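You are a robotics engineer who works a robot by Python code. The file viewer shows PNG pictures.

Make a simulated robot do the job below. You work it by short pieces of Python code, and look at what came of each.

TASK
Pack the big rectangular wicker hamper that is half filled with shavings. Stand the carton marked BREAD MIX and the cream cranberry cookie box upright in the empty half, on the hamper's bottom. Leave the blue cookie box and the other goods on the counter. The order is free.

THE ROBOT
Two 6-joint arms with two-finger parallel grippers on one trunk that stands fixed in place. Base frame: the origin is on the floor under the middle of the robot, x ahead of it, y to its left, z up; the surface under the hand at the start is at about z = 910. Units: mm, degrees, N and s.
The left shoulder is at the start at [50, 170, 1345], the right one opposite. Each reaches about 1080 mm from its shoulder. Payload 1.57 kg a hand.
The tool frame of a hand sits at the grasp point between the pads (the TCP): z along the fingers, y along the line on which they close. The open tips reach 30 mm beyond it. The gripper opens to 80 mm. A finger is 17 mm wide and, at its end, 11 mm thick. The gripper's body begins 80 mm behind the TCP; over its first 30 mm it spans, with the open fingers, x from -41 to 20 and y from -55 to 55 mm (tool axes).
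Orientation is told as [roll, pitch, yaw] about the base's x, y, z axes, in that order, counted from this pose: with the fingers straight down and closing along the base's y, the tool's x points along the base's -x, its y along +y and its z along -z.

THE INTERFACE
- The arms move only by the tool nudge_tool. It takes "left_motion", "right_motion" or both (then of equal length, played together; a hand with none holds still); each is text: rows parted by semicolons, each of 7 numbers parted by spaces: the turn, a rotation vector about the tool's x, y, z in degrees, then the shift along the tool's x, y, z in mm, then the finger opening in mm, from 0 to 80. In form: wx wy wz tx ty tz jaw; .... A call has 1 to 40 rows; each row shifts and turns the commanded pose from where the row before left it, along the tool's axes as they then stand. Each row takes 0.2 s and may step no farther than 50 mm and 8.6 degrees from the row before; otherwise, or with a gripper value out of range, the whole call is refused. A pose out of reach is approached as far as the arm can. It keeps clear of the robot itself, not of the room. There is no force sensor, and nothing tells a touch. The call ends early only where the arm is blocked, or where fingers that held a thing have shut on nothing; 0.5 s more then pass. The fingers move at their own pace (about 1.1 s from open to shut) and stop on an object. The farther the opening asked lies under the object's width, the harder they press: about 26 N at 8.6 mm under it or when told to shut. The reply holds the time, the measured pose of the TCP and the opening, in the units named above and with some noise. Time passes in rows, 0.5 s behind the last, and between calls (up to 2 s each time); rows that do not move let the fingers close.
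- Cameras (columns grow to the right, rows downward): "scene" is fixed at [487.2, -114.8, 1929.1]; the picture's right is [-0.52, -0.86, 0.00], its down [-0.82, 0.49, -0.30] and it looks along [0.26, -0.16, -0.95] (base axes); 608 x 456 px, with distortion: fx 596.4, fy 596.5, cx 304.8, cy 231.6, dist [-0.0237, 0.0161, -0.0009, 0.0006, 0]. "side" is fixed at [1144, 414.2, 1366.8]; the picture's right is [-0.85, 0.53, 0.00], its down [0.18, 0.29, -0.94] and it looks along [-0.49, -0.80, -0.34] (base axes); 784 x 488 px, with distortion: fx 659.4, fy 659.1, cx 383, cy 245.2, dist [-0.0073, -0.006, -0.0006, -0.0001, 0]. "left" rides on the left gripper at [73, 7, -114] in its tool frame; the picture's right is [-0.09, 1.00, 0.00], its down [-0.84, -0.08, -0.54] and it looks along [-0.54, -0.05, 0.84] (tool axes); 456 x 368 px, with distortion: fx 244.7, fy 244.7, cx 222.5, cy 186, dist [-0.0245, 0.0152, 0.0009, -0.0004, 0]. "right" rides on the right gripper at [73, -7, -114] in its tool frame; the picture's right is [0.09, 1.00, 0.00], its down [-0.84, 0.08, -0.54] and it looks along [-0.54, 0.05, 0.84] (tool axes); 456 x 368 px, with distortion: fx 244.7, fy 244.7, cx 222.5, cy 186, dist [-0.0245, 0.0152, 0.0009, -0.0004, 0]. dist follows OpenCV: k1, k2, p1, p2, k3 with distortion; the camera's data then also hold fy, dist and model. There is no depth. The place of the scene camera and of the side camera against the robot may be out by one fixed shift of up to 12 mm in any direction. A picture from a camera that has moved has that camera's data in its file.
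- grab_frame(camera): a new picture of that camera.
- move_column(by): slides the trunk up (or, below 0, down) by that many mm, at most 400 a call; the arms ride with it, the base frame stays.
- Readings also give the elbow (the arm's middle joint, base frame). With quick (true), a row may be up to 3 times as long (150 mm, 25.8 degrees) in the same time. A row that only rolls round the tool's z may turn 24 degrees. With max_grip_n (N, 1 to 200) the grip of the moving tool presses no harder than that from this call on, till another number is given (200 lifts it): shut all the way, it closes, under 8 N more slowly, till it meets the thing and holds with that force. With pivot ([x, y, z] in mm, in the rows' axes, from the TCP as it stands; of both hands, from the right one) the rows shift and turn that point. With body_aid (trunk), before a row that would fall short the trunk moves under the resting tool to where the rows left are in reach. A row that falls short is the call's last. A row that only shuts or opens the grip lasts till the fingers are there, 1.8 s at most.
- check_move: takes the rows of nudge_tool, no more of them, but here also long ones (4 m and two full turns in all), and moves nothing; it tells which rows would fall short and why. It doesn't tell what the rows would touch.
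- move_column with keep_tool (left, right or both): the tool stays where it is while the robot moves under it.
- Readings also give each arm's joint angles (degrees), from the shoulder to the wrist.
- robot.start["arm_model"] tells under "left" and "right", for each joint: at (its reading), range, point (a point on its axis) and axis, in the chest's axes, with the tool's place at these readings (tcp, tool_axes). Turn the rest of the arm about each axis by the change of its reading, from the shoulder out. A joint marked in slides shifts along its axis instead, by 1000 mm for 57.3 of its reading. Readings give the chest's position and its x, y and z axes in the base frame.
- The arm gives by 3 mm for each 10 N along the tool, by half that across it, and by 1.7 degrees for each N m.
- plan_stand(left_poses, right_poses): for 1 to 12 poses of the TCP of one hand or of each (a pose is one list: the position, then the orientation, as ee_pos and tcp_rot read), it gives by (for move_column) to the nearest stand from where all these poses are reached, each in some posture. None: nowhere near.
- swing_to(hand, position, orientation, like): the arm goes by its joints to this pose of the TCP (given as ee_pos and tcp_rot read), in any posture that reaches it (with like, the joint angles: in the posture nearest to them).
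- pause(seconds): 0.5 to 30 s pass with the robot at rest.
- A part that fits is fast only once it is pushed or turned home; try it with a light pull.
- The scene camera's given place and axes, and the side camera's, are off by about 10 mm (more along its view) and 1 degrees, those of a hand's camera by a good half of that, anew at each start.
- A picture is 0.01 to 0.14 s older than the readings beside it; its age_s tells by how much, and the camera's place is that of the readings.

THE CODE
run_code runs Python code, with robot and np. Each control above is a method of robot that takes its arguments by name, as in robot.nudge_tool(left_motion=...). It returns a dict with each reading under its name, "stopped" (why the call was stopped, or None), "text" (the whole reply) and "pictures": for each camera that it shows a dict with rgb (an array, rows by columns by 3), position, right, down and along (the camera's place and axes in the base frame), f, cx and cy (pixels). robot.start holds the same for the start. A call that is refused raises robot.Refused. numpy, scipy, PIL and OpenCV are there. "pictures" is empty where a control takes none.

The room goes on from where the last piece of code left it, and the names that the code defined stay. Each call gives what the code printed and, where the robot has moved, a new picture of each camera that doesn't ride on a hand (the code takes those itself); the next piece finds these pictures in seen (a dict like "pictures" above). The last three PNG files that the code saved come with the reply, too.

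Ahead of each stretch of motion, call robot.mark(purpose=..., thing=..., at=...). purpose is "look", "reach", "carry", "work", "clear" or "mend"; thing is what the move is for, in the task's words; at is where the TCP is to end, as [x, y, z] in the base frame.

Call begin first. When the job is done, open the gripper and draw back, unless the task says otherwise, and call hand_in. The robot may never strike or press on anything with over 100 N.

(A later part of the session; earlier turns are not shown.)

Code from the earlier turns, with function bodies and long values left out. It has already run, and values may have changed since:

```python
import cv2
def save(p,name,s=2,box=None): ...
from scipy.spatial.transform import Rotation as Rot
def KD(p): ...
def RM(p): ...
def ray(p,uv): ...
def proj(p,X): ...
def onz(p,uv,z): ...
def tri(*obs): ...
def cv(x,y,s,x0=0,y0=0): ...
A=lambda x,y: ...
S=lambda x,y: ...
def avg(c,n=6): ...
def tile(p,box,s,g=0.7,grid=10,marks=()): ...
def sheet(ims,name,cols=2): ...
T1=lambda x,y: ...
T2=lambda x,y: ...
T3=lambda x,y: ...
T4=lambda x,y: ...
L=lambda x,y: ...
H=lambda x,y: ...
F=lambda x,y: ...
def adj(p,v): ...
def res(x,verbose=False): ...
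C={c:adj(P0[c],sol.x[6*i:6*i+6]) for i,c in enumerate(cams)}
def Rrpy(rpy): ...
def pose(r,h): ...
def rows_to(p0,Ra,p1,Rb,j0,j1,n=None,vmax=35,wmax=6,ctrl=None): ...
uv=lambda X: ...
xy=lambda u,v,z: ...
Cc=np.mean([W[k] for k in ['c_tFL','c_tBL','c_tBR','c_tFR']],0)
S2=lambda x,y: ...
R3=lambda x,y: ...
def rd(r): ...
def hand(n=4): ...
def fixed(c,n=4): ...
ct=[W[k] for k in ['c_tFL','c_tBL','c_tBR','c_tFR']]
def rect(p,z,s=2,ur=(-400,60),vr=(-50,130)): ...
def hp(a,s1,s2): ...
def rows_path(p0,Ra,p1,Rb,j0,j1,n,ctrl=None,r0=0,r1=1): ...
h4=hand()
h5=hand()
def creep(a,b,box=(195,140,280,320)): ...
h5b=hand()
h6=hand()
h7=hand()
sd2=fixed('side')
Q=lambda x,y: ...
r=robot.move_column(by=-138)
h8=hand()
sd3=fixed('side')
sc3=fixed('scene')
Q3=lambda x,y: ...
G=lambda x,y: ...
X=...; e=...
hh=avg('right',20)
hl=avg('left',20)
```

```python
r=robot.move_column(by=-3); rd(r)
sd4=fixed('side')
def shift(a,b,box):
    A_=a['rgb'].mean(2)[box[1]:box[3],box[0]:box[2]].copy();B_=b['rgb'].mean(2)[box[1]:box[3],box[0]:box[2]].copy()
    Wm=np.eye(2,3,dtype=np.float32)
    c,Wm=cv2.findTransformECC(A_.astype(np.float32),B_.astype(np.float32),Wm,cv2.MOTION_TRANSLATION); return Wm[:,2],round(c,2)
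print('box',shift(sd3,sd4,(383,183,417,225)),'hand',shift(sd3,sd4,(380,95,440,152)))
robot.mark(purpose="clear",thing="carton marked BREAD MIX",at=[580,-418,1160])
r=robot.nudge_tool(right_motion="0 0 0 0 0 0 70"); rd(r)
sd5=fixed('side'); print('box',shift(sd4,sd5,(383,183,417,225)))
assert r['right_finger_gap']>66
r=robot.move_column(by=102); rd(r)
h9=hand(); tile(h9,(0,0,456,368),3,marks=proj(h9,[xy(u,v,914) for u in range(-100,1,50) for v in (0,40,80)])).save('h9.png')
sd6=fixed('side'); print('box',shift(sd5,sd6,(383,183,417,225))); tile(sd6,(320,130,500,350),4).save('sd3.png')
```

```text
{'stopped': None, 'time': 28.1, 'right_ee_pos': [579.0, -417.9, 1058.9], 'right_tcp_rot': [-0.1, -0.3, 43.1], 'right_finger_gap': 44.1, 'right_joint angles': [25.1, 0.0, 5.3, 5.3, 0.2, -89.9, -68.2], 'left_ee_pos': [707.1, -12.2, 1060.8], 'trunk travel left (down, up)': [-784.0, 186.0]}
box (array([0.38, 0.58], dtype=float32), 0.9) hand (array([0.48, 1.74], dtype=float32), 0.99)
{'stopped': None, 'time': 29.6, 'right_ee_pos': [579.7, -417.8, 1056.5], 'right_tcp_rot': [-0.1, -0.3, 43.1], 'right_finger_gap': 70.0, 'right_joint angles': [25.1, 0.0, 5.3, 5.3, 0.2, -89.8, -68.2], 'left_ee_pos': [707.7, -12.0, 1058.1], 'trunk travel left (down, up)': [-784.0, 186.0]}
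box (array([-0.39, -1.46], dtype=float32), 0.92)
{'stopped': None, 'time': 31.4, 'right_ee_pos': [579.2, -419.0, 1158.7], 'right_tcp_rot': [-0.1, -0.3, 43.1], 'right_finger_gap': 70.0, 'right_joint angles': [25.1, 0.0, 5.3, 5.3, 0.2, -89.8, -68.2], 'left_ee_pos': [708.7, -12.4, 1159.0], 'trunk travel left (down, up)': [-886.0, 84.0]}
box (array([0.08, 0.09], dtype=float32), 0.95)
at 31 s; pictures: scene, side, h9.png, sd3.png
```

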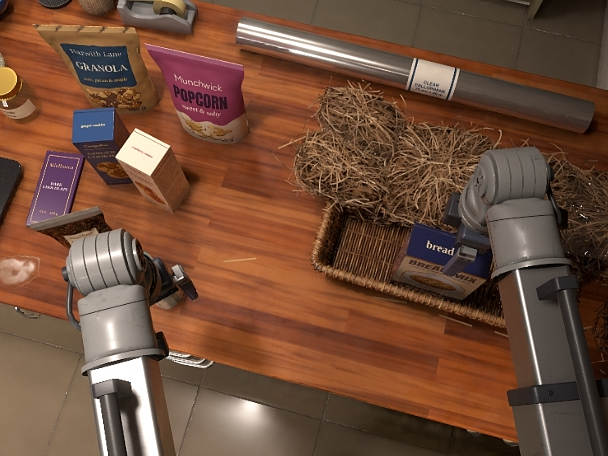

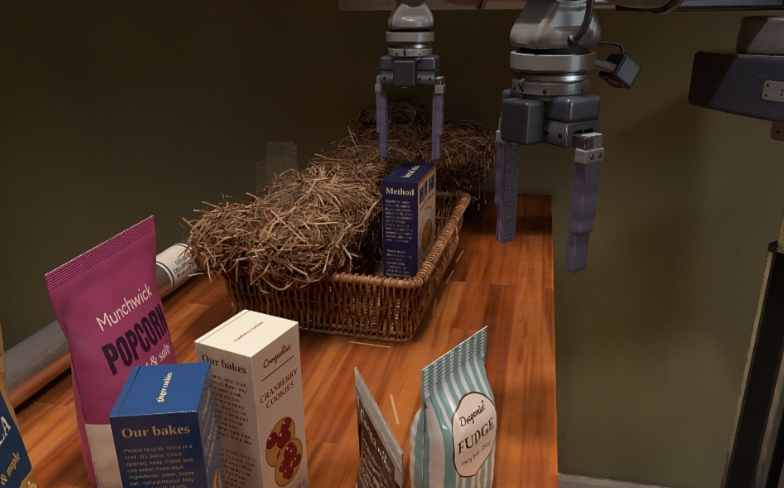

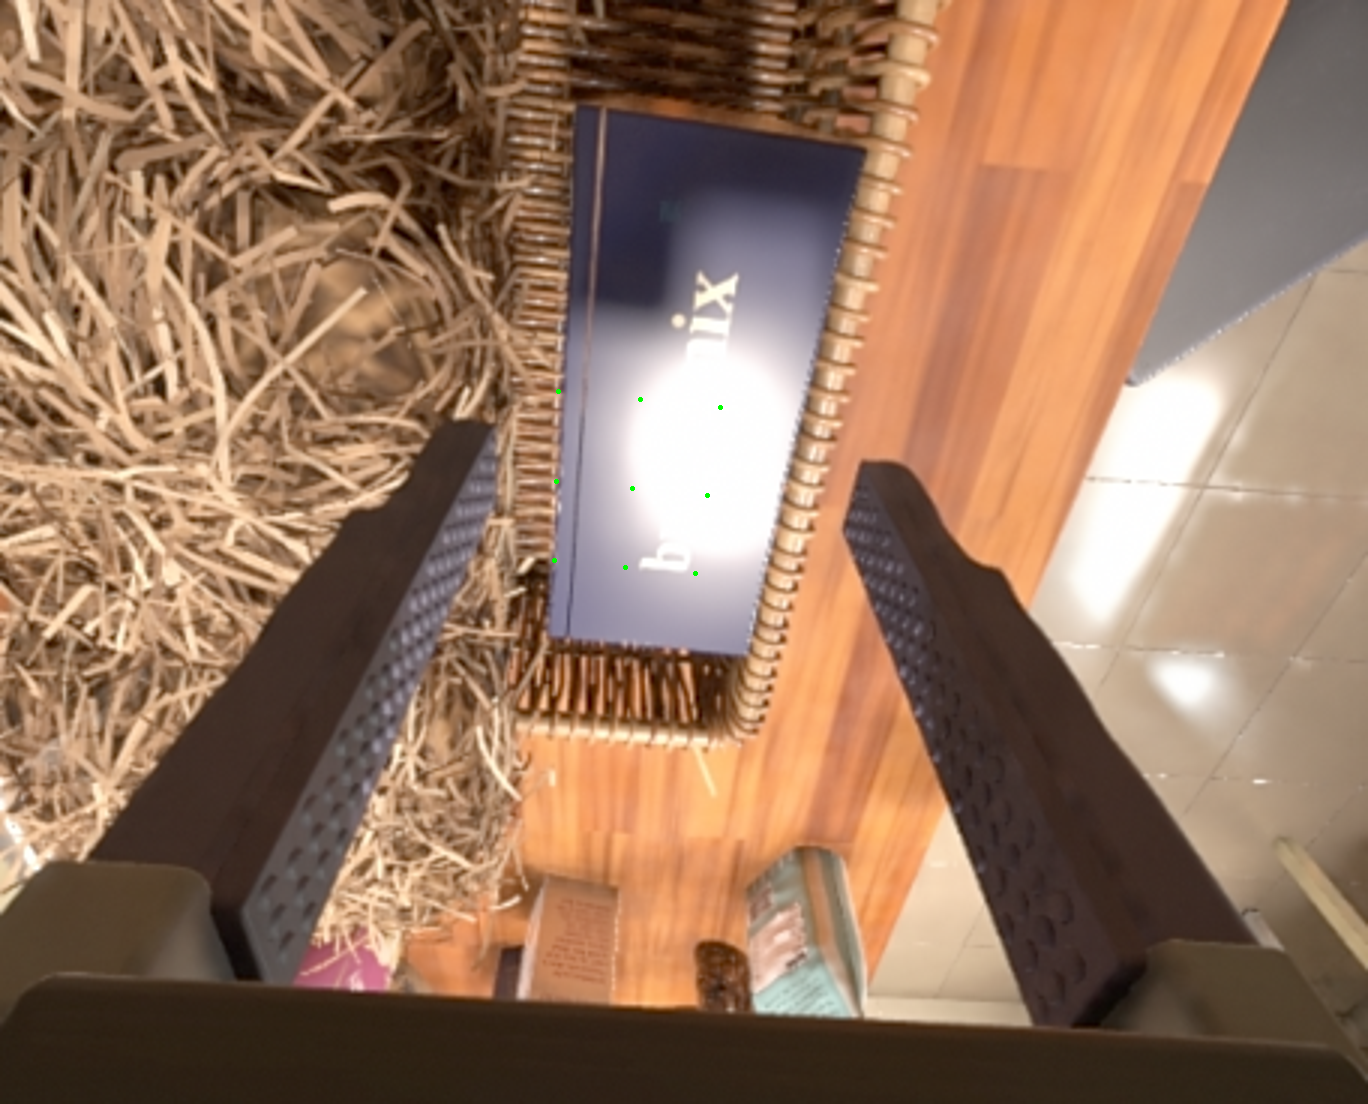

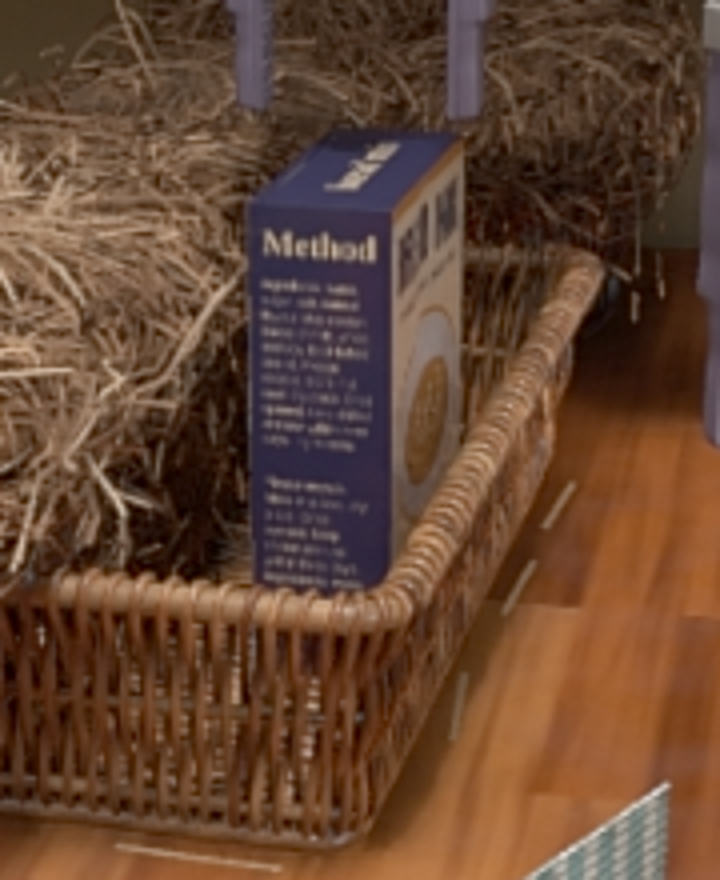

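```python
np.set_printoptions(precision=1,suppress=True)
for a,b in [((392,211),(750,655)),((250,202),(549,636)),((331,128),(576,104)),((464,136),(867,150))]:
    X,e=tri((C['side'],Q3(*a)),(h9,R3(*b))); print(uv(X),e)
p0,Ra=pose(r,'right')
Rc=Rrpy([0,-15,30.4])
rows=rows_path(p0,Ra,[*Cc[:2],p0[2]],Rc,70,80,17,r0=0.15,r1=0.85)
t=robot.check_move(right_motion=rows)['text']; print(t)
assert 'every row' in t
robot.mark(purpose="reach",thing="cream cranberry cookie box",at=[968.4,-92.7,1058])
r=robot.nudge_tool(right_motion=rows); print(r['text'])
h10=hand(); tile(h10,(0,0,456,368),3,marks=proj(h10,ct)).save('h10.png')
```

```text
[-105.3    3.4 1107.9] [0.1, 0.1]
[-106.2   57.1 1107.7] [0.4, 0.4]
[-227.4   55.2 1107.6] [0.6, 0.6]
[-226.     1.  1107.5] [0.6, 0.6]
every row is in reach
time: 35.9
left_ee_pos: [709.2, -11.9, 1158.6]
left_tcp_rot: [0.1, 0.1, 0.1]
left_finger_gap: 79.9
left_joint angles: [-15.5, 0.0, 7.6, 8.6, 0.0, -90.0, 15.5]
left_elbow: [612.4, 16.3, 1379.4]
right_ee_pos: [969.4, -93.2, 1167.2]
right_tcp_rot: [0.0, -14.9, 30.2]
right_finger_gap: 78.9
right_joint angles: [-3.2, 0.0, 13.5, 13.5, 6.9, -76.8, -27.9]
right_elbow: [819.9, -126.0, 1380.8]
right joints allow a turn about the tool's z of: [200.0, -140.0]
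trunk travel left (down, up): [-886.0, 84.0]
chest position: [0.8, -0.5, 1380.7]
chest axes: [[1.0, 0.0, -0.001], [0.0, 1.0, 0.0002], [0.001, -0.0002, 1.0]]
at 36 s; pictures: scene, side, h10.png
```

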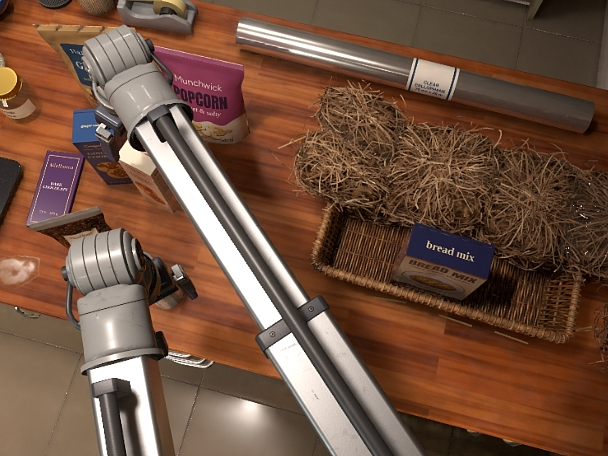

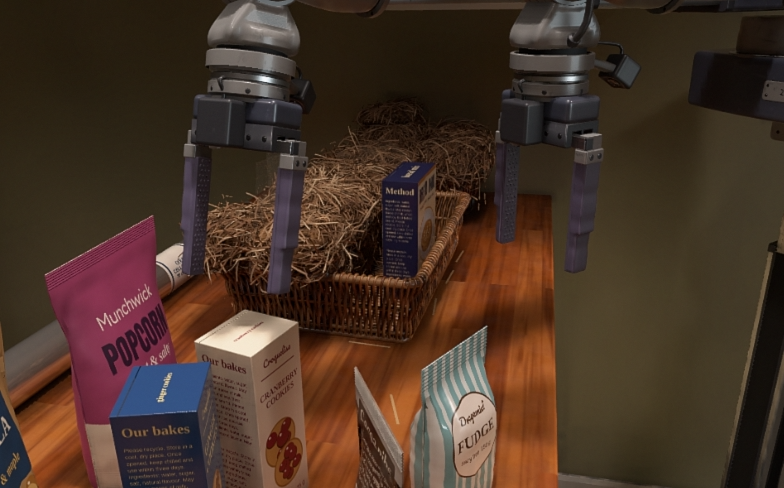

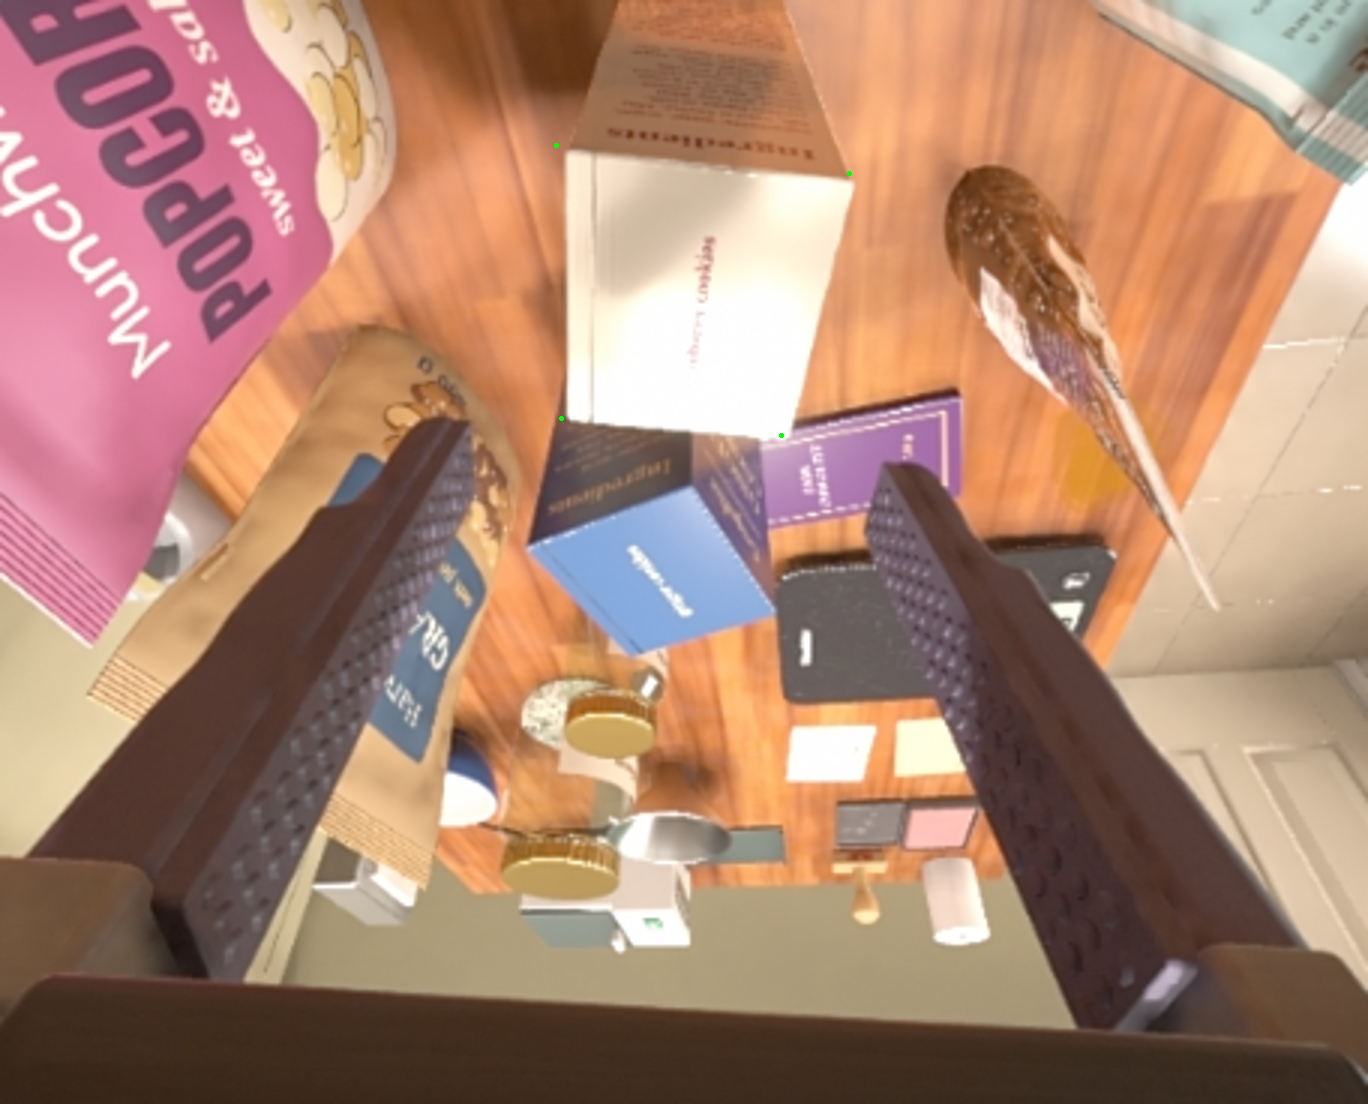

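```python
r=robot.move_column(by=-109); rd(r)
assert r['stopped'] is None
r=robot.nudge_tool(right_motion="0 0 0 0 0 0 46"); rd(r)
rg=r; h11=hand(); tile(h11,(0,0,456,368),2,marks=proj(h11,ct)).save('h11.png')
```

```text
{'stopped': None, 'time': 37.7, 'right_ee_pos': [969.4, -94.0, 1059.0], 'right_tcp_rot': [0.1, -15.0, 30.2], 'right_finger_gap': 78.9, 'right_joint angles': [-3.2, 0.0, 13.5, 13.5, 7.0, -76.7, -28.0], 'left_ee_pos': [708.9, -12.5, 1051.3], 'trunk travel left (down, up)': [-777.0, 193.0]}
{'stopped': None, 'time': 38.7, 'right_ee_pos': [969.6, -93.5, 1058.6], 'right_tcp_rot': [0.1, -14.8, 30.2], 'right_finger_gap': 49.9, 'right_joint angles': [-3.2, 0.0, 13.5, 13.5, 7.0, -76.8, -27.9], 'left_ee_pos': [709.2, -12.1, 1051.1], 'trunk travel left (down, up)': [-777.0, 193.0]}
at 39 s; pictures: scene, side, h11.png
```

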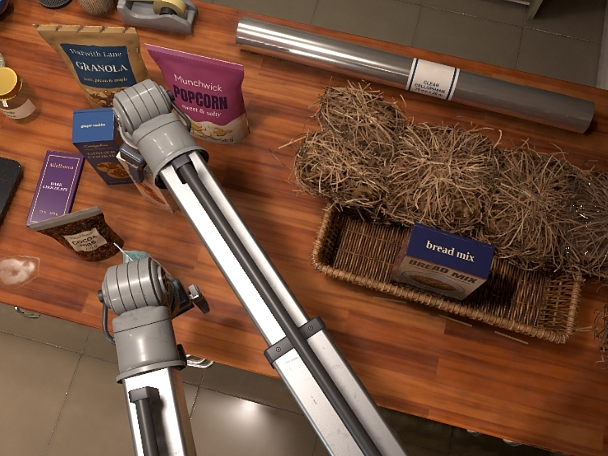

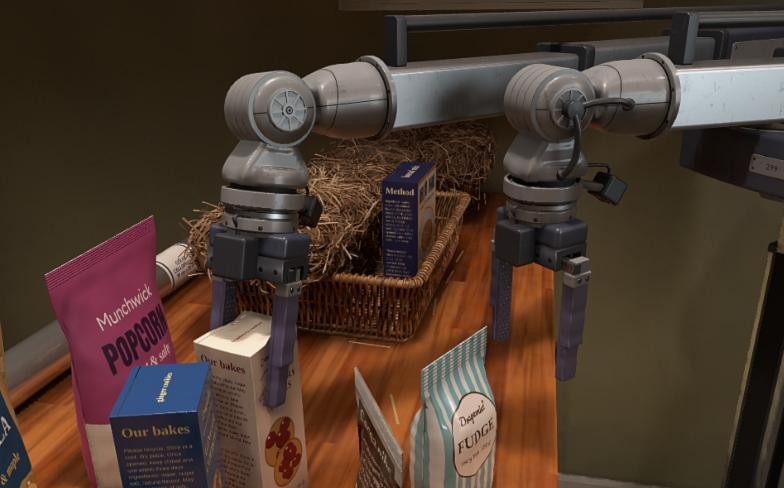

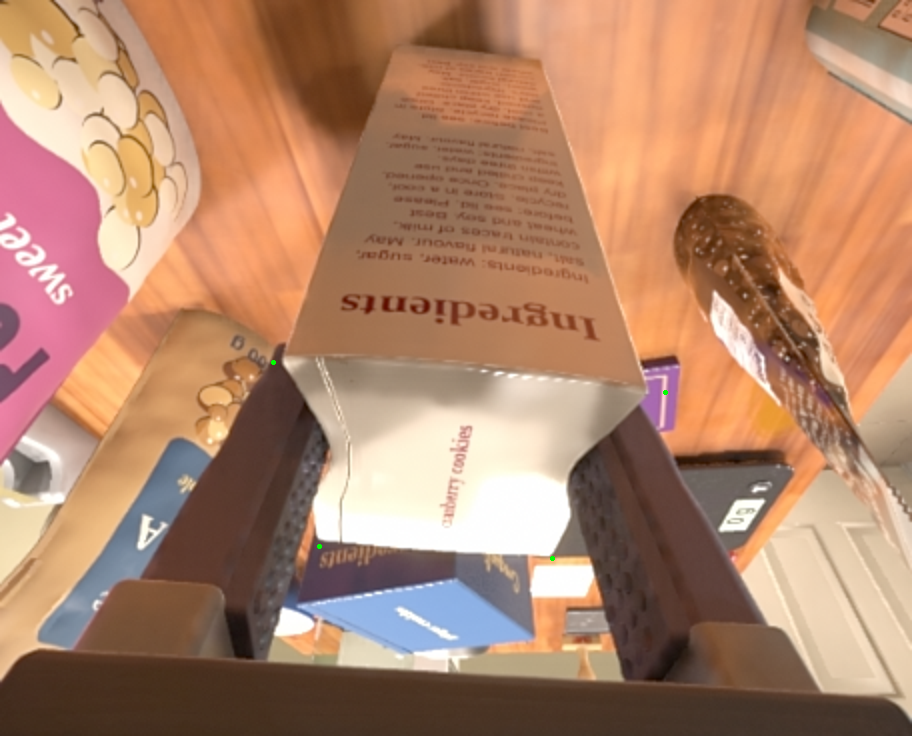

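```python
robot.mark(purpose="carry",thing="cream cranberry cookie box",at=xy(-50,38,1066).round(1).tolist())
h11=hand()
bx=(175,50,285,175)
r=robot.move_column(by=12); rd(r)
h12=hand(); ok=r['stopped'] is None and creep(h11,h12,bx)<3
h13=h12
if ok:
    r=robot.move_column(by=128); rd(r)
    h13=hand(); ok=r['stopped'] is None and creep(h12,h13,bx)<4
h14=h13
if ok:
    p0,Ra=pose(r,'right')
    Rb=Rot.from_euler('z',12.6,degrees=True).as_matrix()@Rrpy([0.1,-14.9,30.2])
    r=robot.nudge_tool(right_motion=rows_path(p0,Ra,xy(-50,38,p0[2]),Rb,46,46,16,ctrl=xy(150,36,p0[2]),r0=0.1,r1=0.7)); print(r['text'],uv(np.array(r['right_ee_pos'])))
    h14=hand(); creep(h13,h14,bx)
sheet([tile(h12,(0,0,456,368),2),tile(h14,(0,0,456,368),2,marks=proj(h14,[xy(u,v,918) for u in range(-100,1,50) for v in (0,40,80)]))],'h14.png')
sd7=fixed('side');sc7=fixed('scene'); sheet([tile(sd7,(320,50,500,350),4),tile(sc7,(300,150,480,320),6)],'sd7.png')
```

```text
{'stopped': None, 'time': 39.4, 'right_ee_pos': [969.3, -93.8, 1069.5], 'right_tcp_rot': [0.1, -15.0, 30.2], 'right_finger_gap': 49.9, 'right_joint angles': [-3.2, 0.0, 13.5, 13.5, 7.0, -76.7, -28.0], 'left_ee_pos': [709.8, -12.4, 1063.1], 'trunk travel left (down, up)': [-789.0, 181.0]}
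creep px ((0.8863309209018055, 2.054638999987411), 0.8910422787497931)
{'stopped': None, 'time': 41.5, 'right_ee_pos': [969.8, -93.4, 1197.1], 'right_tcp_rot': [0.1, -14.9, 30.2], 'right_finger_gap': 49.8, 'right_joint angles': [-3.1, 0.0, 13.5, 13.5, 7.0, -76.8, -28.0], 'left_ee_pos': [709.8, -12.1, 1191.0], 'trunk travel left (down, up)': [-917.0, 53.0]}
creep px ((-1.8669099151611235, -1.339714704664246), 0.883418691742137)
time: 45.2
left_ee_pos: [709.3, -12.5, 1191.5]
left_tcp_rot: [0.1, 0.1, 0.1]
left_finger_gap: 79.9
left_joint angles: [-15.4, 0.0, 7.6, 8.6, 0.0, -90.0, 15.4]
left_elbow: [614.6, 15.4, 1413.4]
right_ee_pos: [669.8, -345.2, 1197.8]
right_tcp_rot: [0.0, -14.9, 42.9]
right_finger_gap: 49.8
right_joint angles: [20.2, 0.0, 6.2, 6.2, 13.3, -83.3, -63.9]
right_elbow: [535.4, -348.5, 1412.8]
right joints allow a turn about the tool's z of: [230.0, -100.0]
trunk travel left (down, up): [-917.0, 53.0]
chest position: [0.1, -0.3, 1411.6]
chest axes: [[1.0, 0.0, -0.0007], [0.0, 1.0, 0.0006], [0.0007, -0.0006, 1.0]] [ -51.    38.  1197.8]
creep px ((0.11224859729932035, 0.9971789754741138), 0.8596059757036948)
at 45 s; pictures: scene, side, h14.png
```

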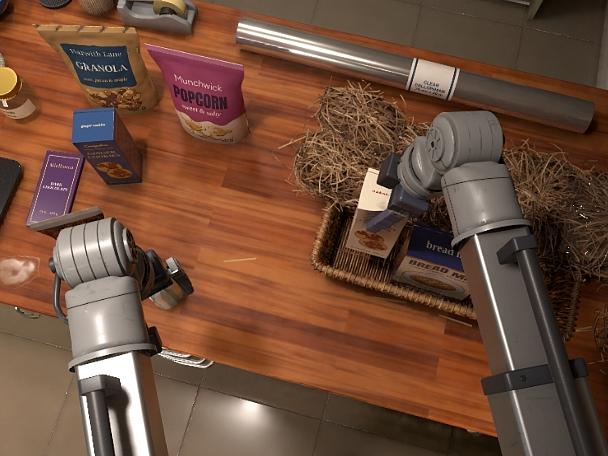

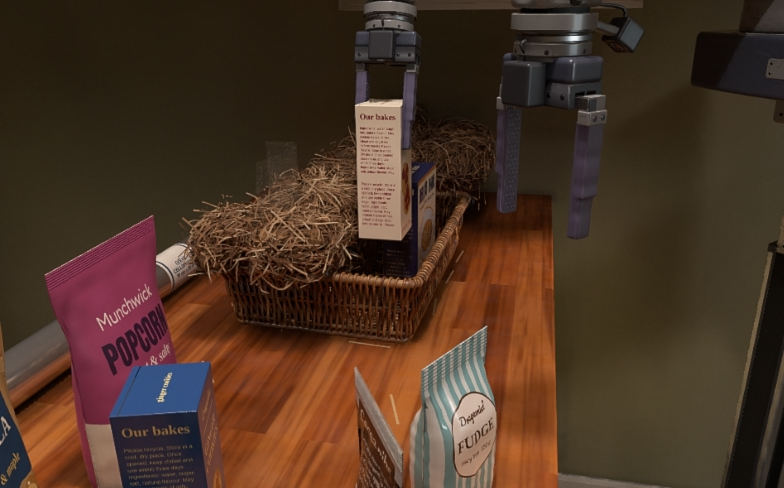

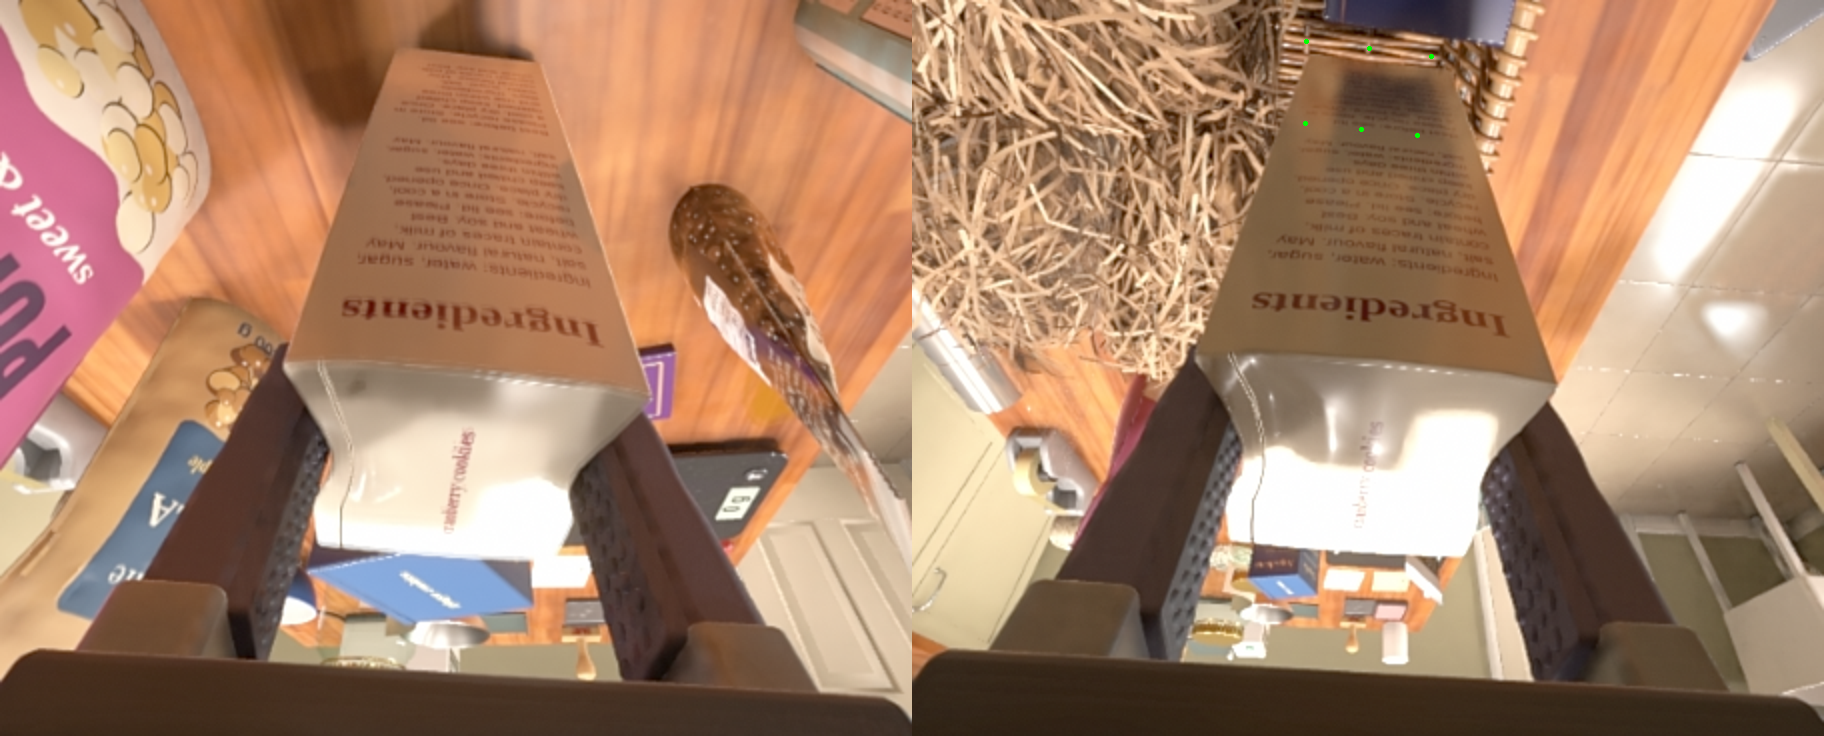

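```python
X,e=tri((C['side'],(400.5,239.7)),(C['scene'],(345.5,246))); print(uv(X),e)
assert -28<uv(X)[0]<-5 and 2<uv(X)[1]<18
r=robot.move_column(by=-132.5); rd(r)
h15=hand(); creep(h14,h15,bx)
sd8=fixed('side');sc8=fixed('scene'); sheet([tile(sd8,(320,130,500,350),4),tile(sc8,(300,170,480,320),6)],'sd8.png')
tile(h15,(0,0,456,368),2).save('h15.png')
```

```text
[ -14.5    6.5 1051.6] [0.4, 0.4]
{'stopped': None, 'time': 47.2, 'right_ee_pos': [669.4, -344.4, 1067.2], 'right_tcp_rot': [0.0, -15.0, 42.9], 'right_finger_gap': 49.6, 'right_joint angles': [20.3, 0.0, 6.2, 6.2, 13.5, -83.3, -64.0], 'left_ee_pos': [708.3, -11.7, 1059.1], 'trunk travel left (down, up)': [-784.0, 186.0]}
creep px ((6.956361196721147, -32.164106155012874), 0.055022876115932685)
at 47 s; pictures: scene, side, h15.png
```

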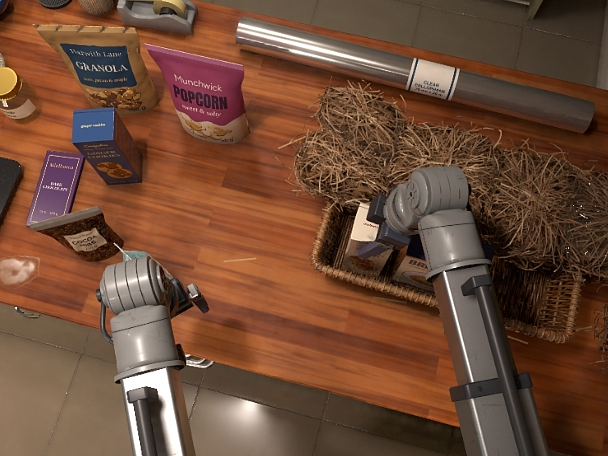

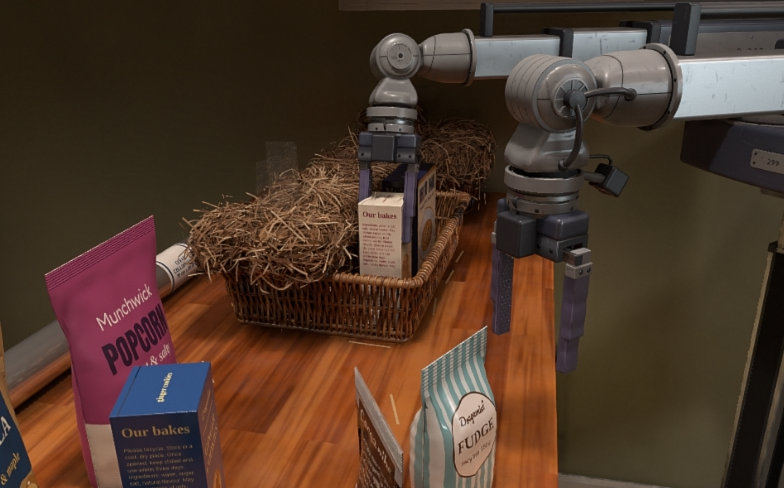

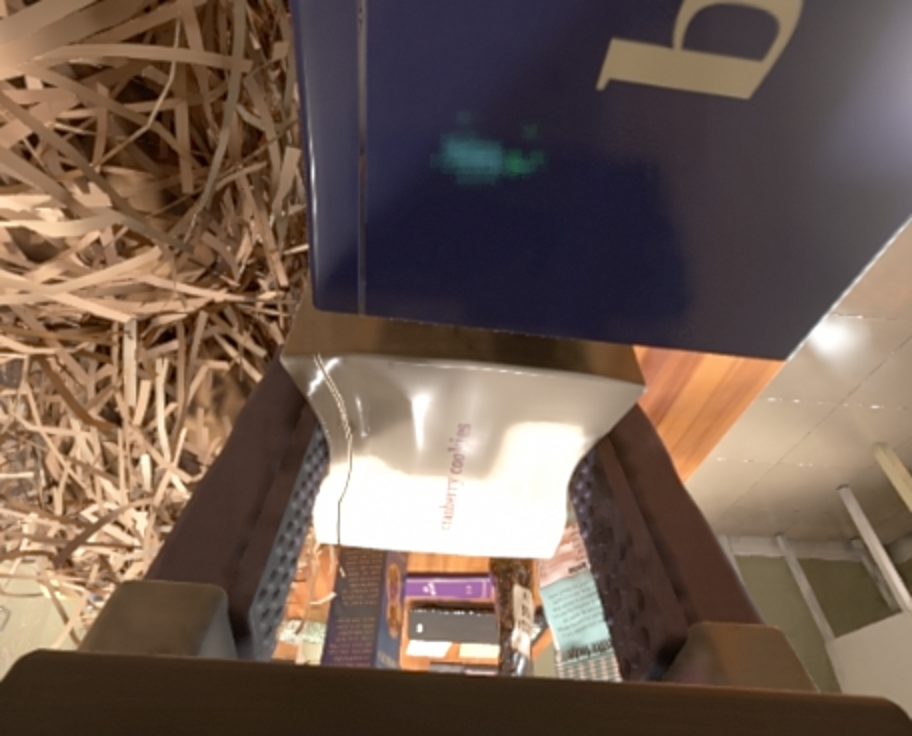

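```python
robot.mark(purpose="clear",thing="cream cranberry cookie box",at=[669.4,-344.4,1217])
r=robot.nudge_tool(right_motion="0 0 0 0 0 0 76"); rd(r)
assert r['right_finger_gap']>70
r=robot.move_column(by=150); rd(r)
h16=hand(); sd9=fixed('side');sc9=fixed('scene')
tile(h16,(0,0,456,368),3).save('h16.png'); tile(sd9,(320,130,500,350),4).save('sd9.png'); tile(sc9,(300,170,480,320),6).save('sc9.png')
```

```text
{'stopped': None, 'time': 49.0, 'right_ee_pos': [671.9, -344.3, 1065.5], 'right_tcp_rot': [0.1, -14.9, 42.9], 'right_finger_gap': 75.4, 'right_joint angles': [20.2, 0.0, 6.2, 6.2, 13.5, -83.3, -63.9], 'left_ee_pos': [708.8, -12.0, 1058.8], 'trunk travel left (down, up)': [-784.0, 186.0]}
{'stopped': None, 'time': 51.3, 'right_ee_pos': [671.7, -343.7, 1215.6], 'right_tcp_rot': [0.1, -14.9, 42.9], 'right_finger_gap': 75.4, 'right_joint angles': [20.2, 0.0, 6.2, 6.2, 13.5, -83.3, -63.9], 'left_ee_pos': [708.8, -12.3, 1208.3], 'trunk travel left (down, up)': [-934.0, 36.0]}
at 51 s; pictures: scene, side, h16.png, sd9.png, sc9.png
```

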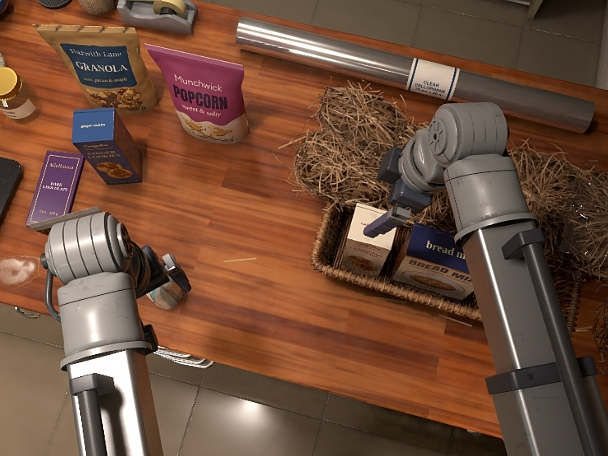

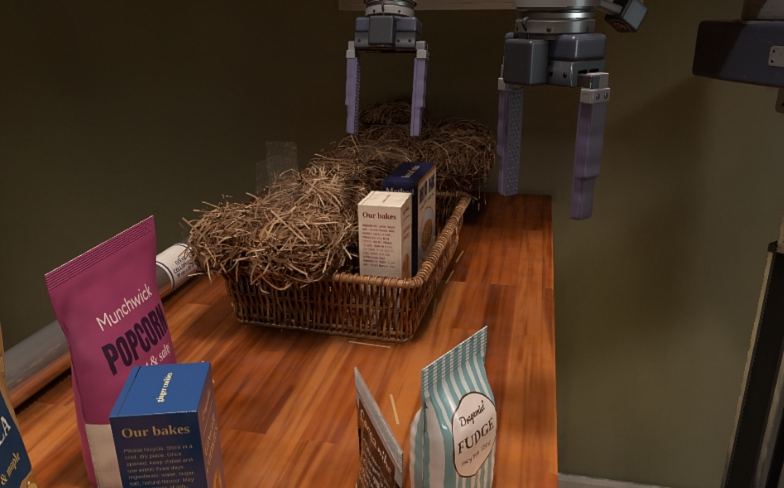

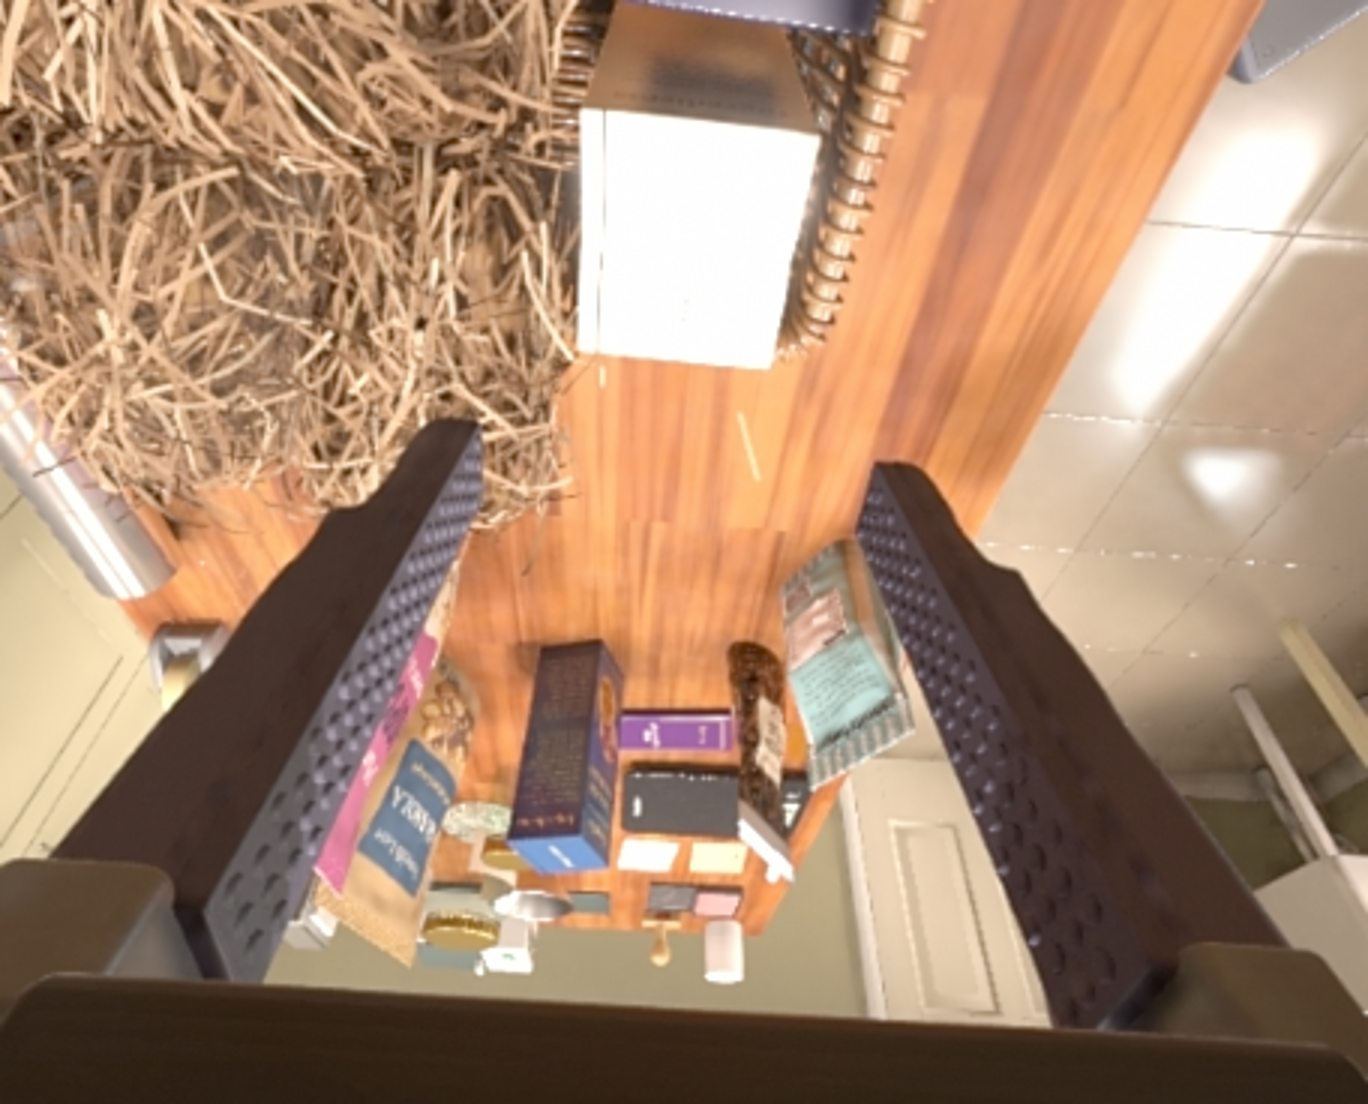

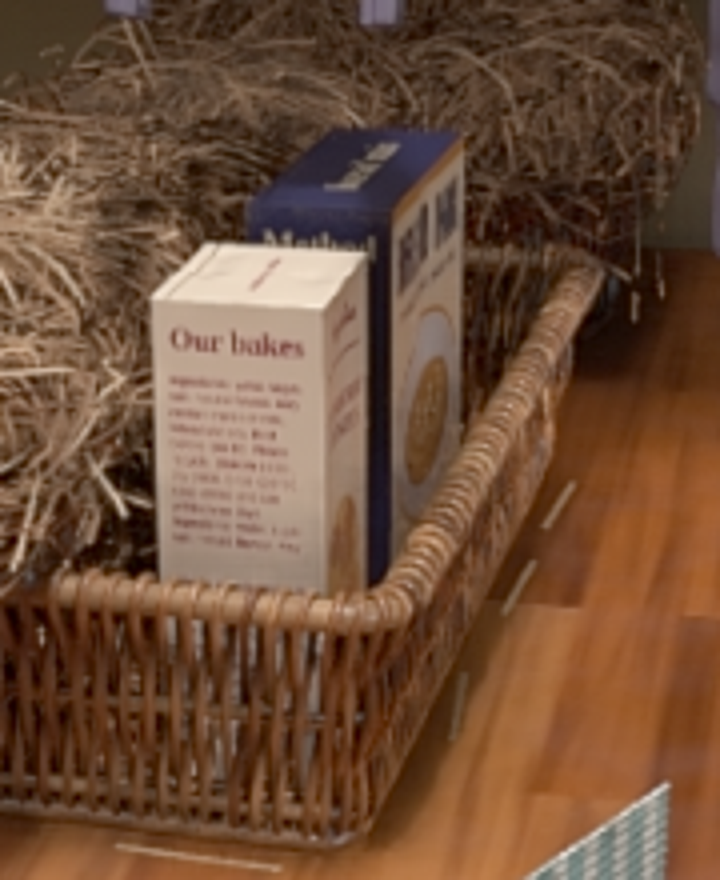

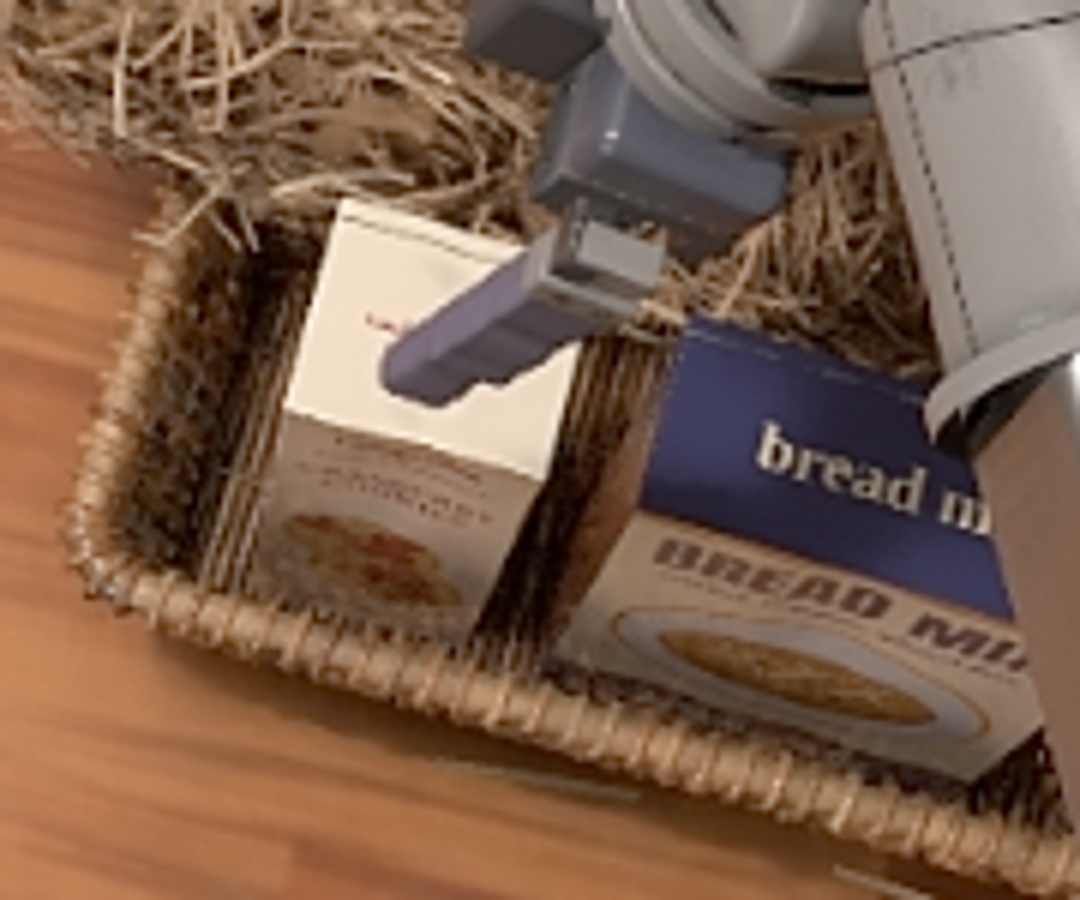

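```python
for a,b in [((323,310),(770,367)),((151,297),(579,351)),((204,243),(581,108)),((368,253),(819,135))]:
    X,e=tri((C['side'],Q3(*a)),(h16,R3(*b))); print(uv(X),e)
sdA=fixed('side');scA=fixed('scene')
print('bread',shift(sd6,sdA,(400,160,437,190)),'cookie',shift(sd9,sdA,(358,195,410,270)))
for nm,b in [('blue',(115,365,205,480)),('popcorn',(60,260,160,360)),('fudge',(420,370,495,480)),('cocoa',(358,390,400,480)),('hamper',(235,295,280,310))]: print(nm,shift(C['side'],sdA,b))
print('hamper corner',shift(C['scene'],scA,(305,235,330,275)))
```

```text
[ -13.5    6.1 1097.9] [0.2, 0.2]
[ -12.5   65.  1098.2] [0.5, 0.5]
[ -79.1   65.4 1098.8] [1.0, 1.0]
[ -79.7    6.7 1099. ] [0.4, 0.4]
bread (array([-0. ,  0.2], dtype=float32), 0.74) cookie (array([-0., -0.], dtype=float32), 1.0)
blue (array([-0.,  0.], dtype=float32), 1.0)
popcorn (array([-0., -0.], dtype=float32), 1.0)
fudge (array([-0.,  0.], dtype=float32), 1.0)
cocoa (array([ 0. , -0.1], dtype=float32), 0.98)
hamper (array([-0.1, -0.4], dtype=float32), 0.86)
hamper corner (array([-0. , -0.2], dtype=float32), 0.99)
at 51 s; pictures: none, as the robot has not moved
```

Request:
hand_in()

```text
Handed in.
```

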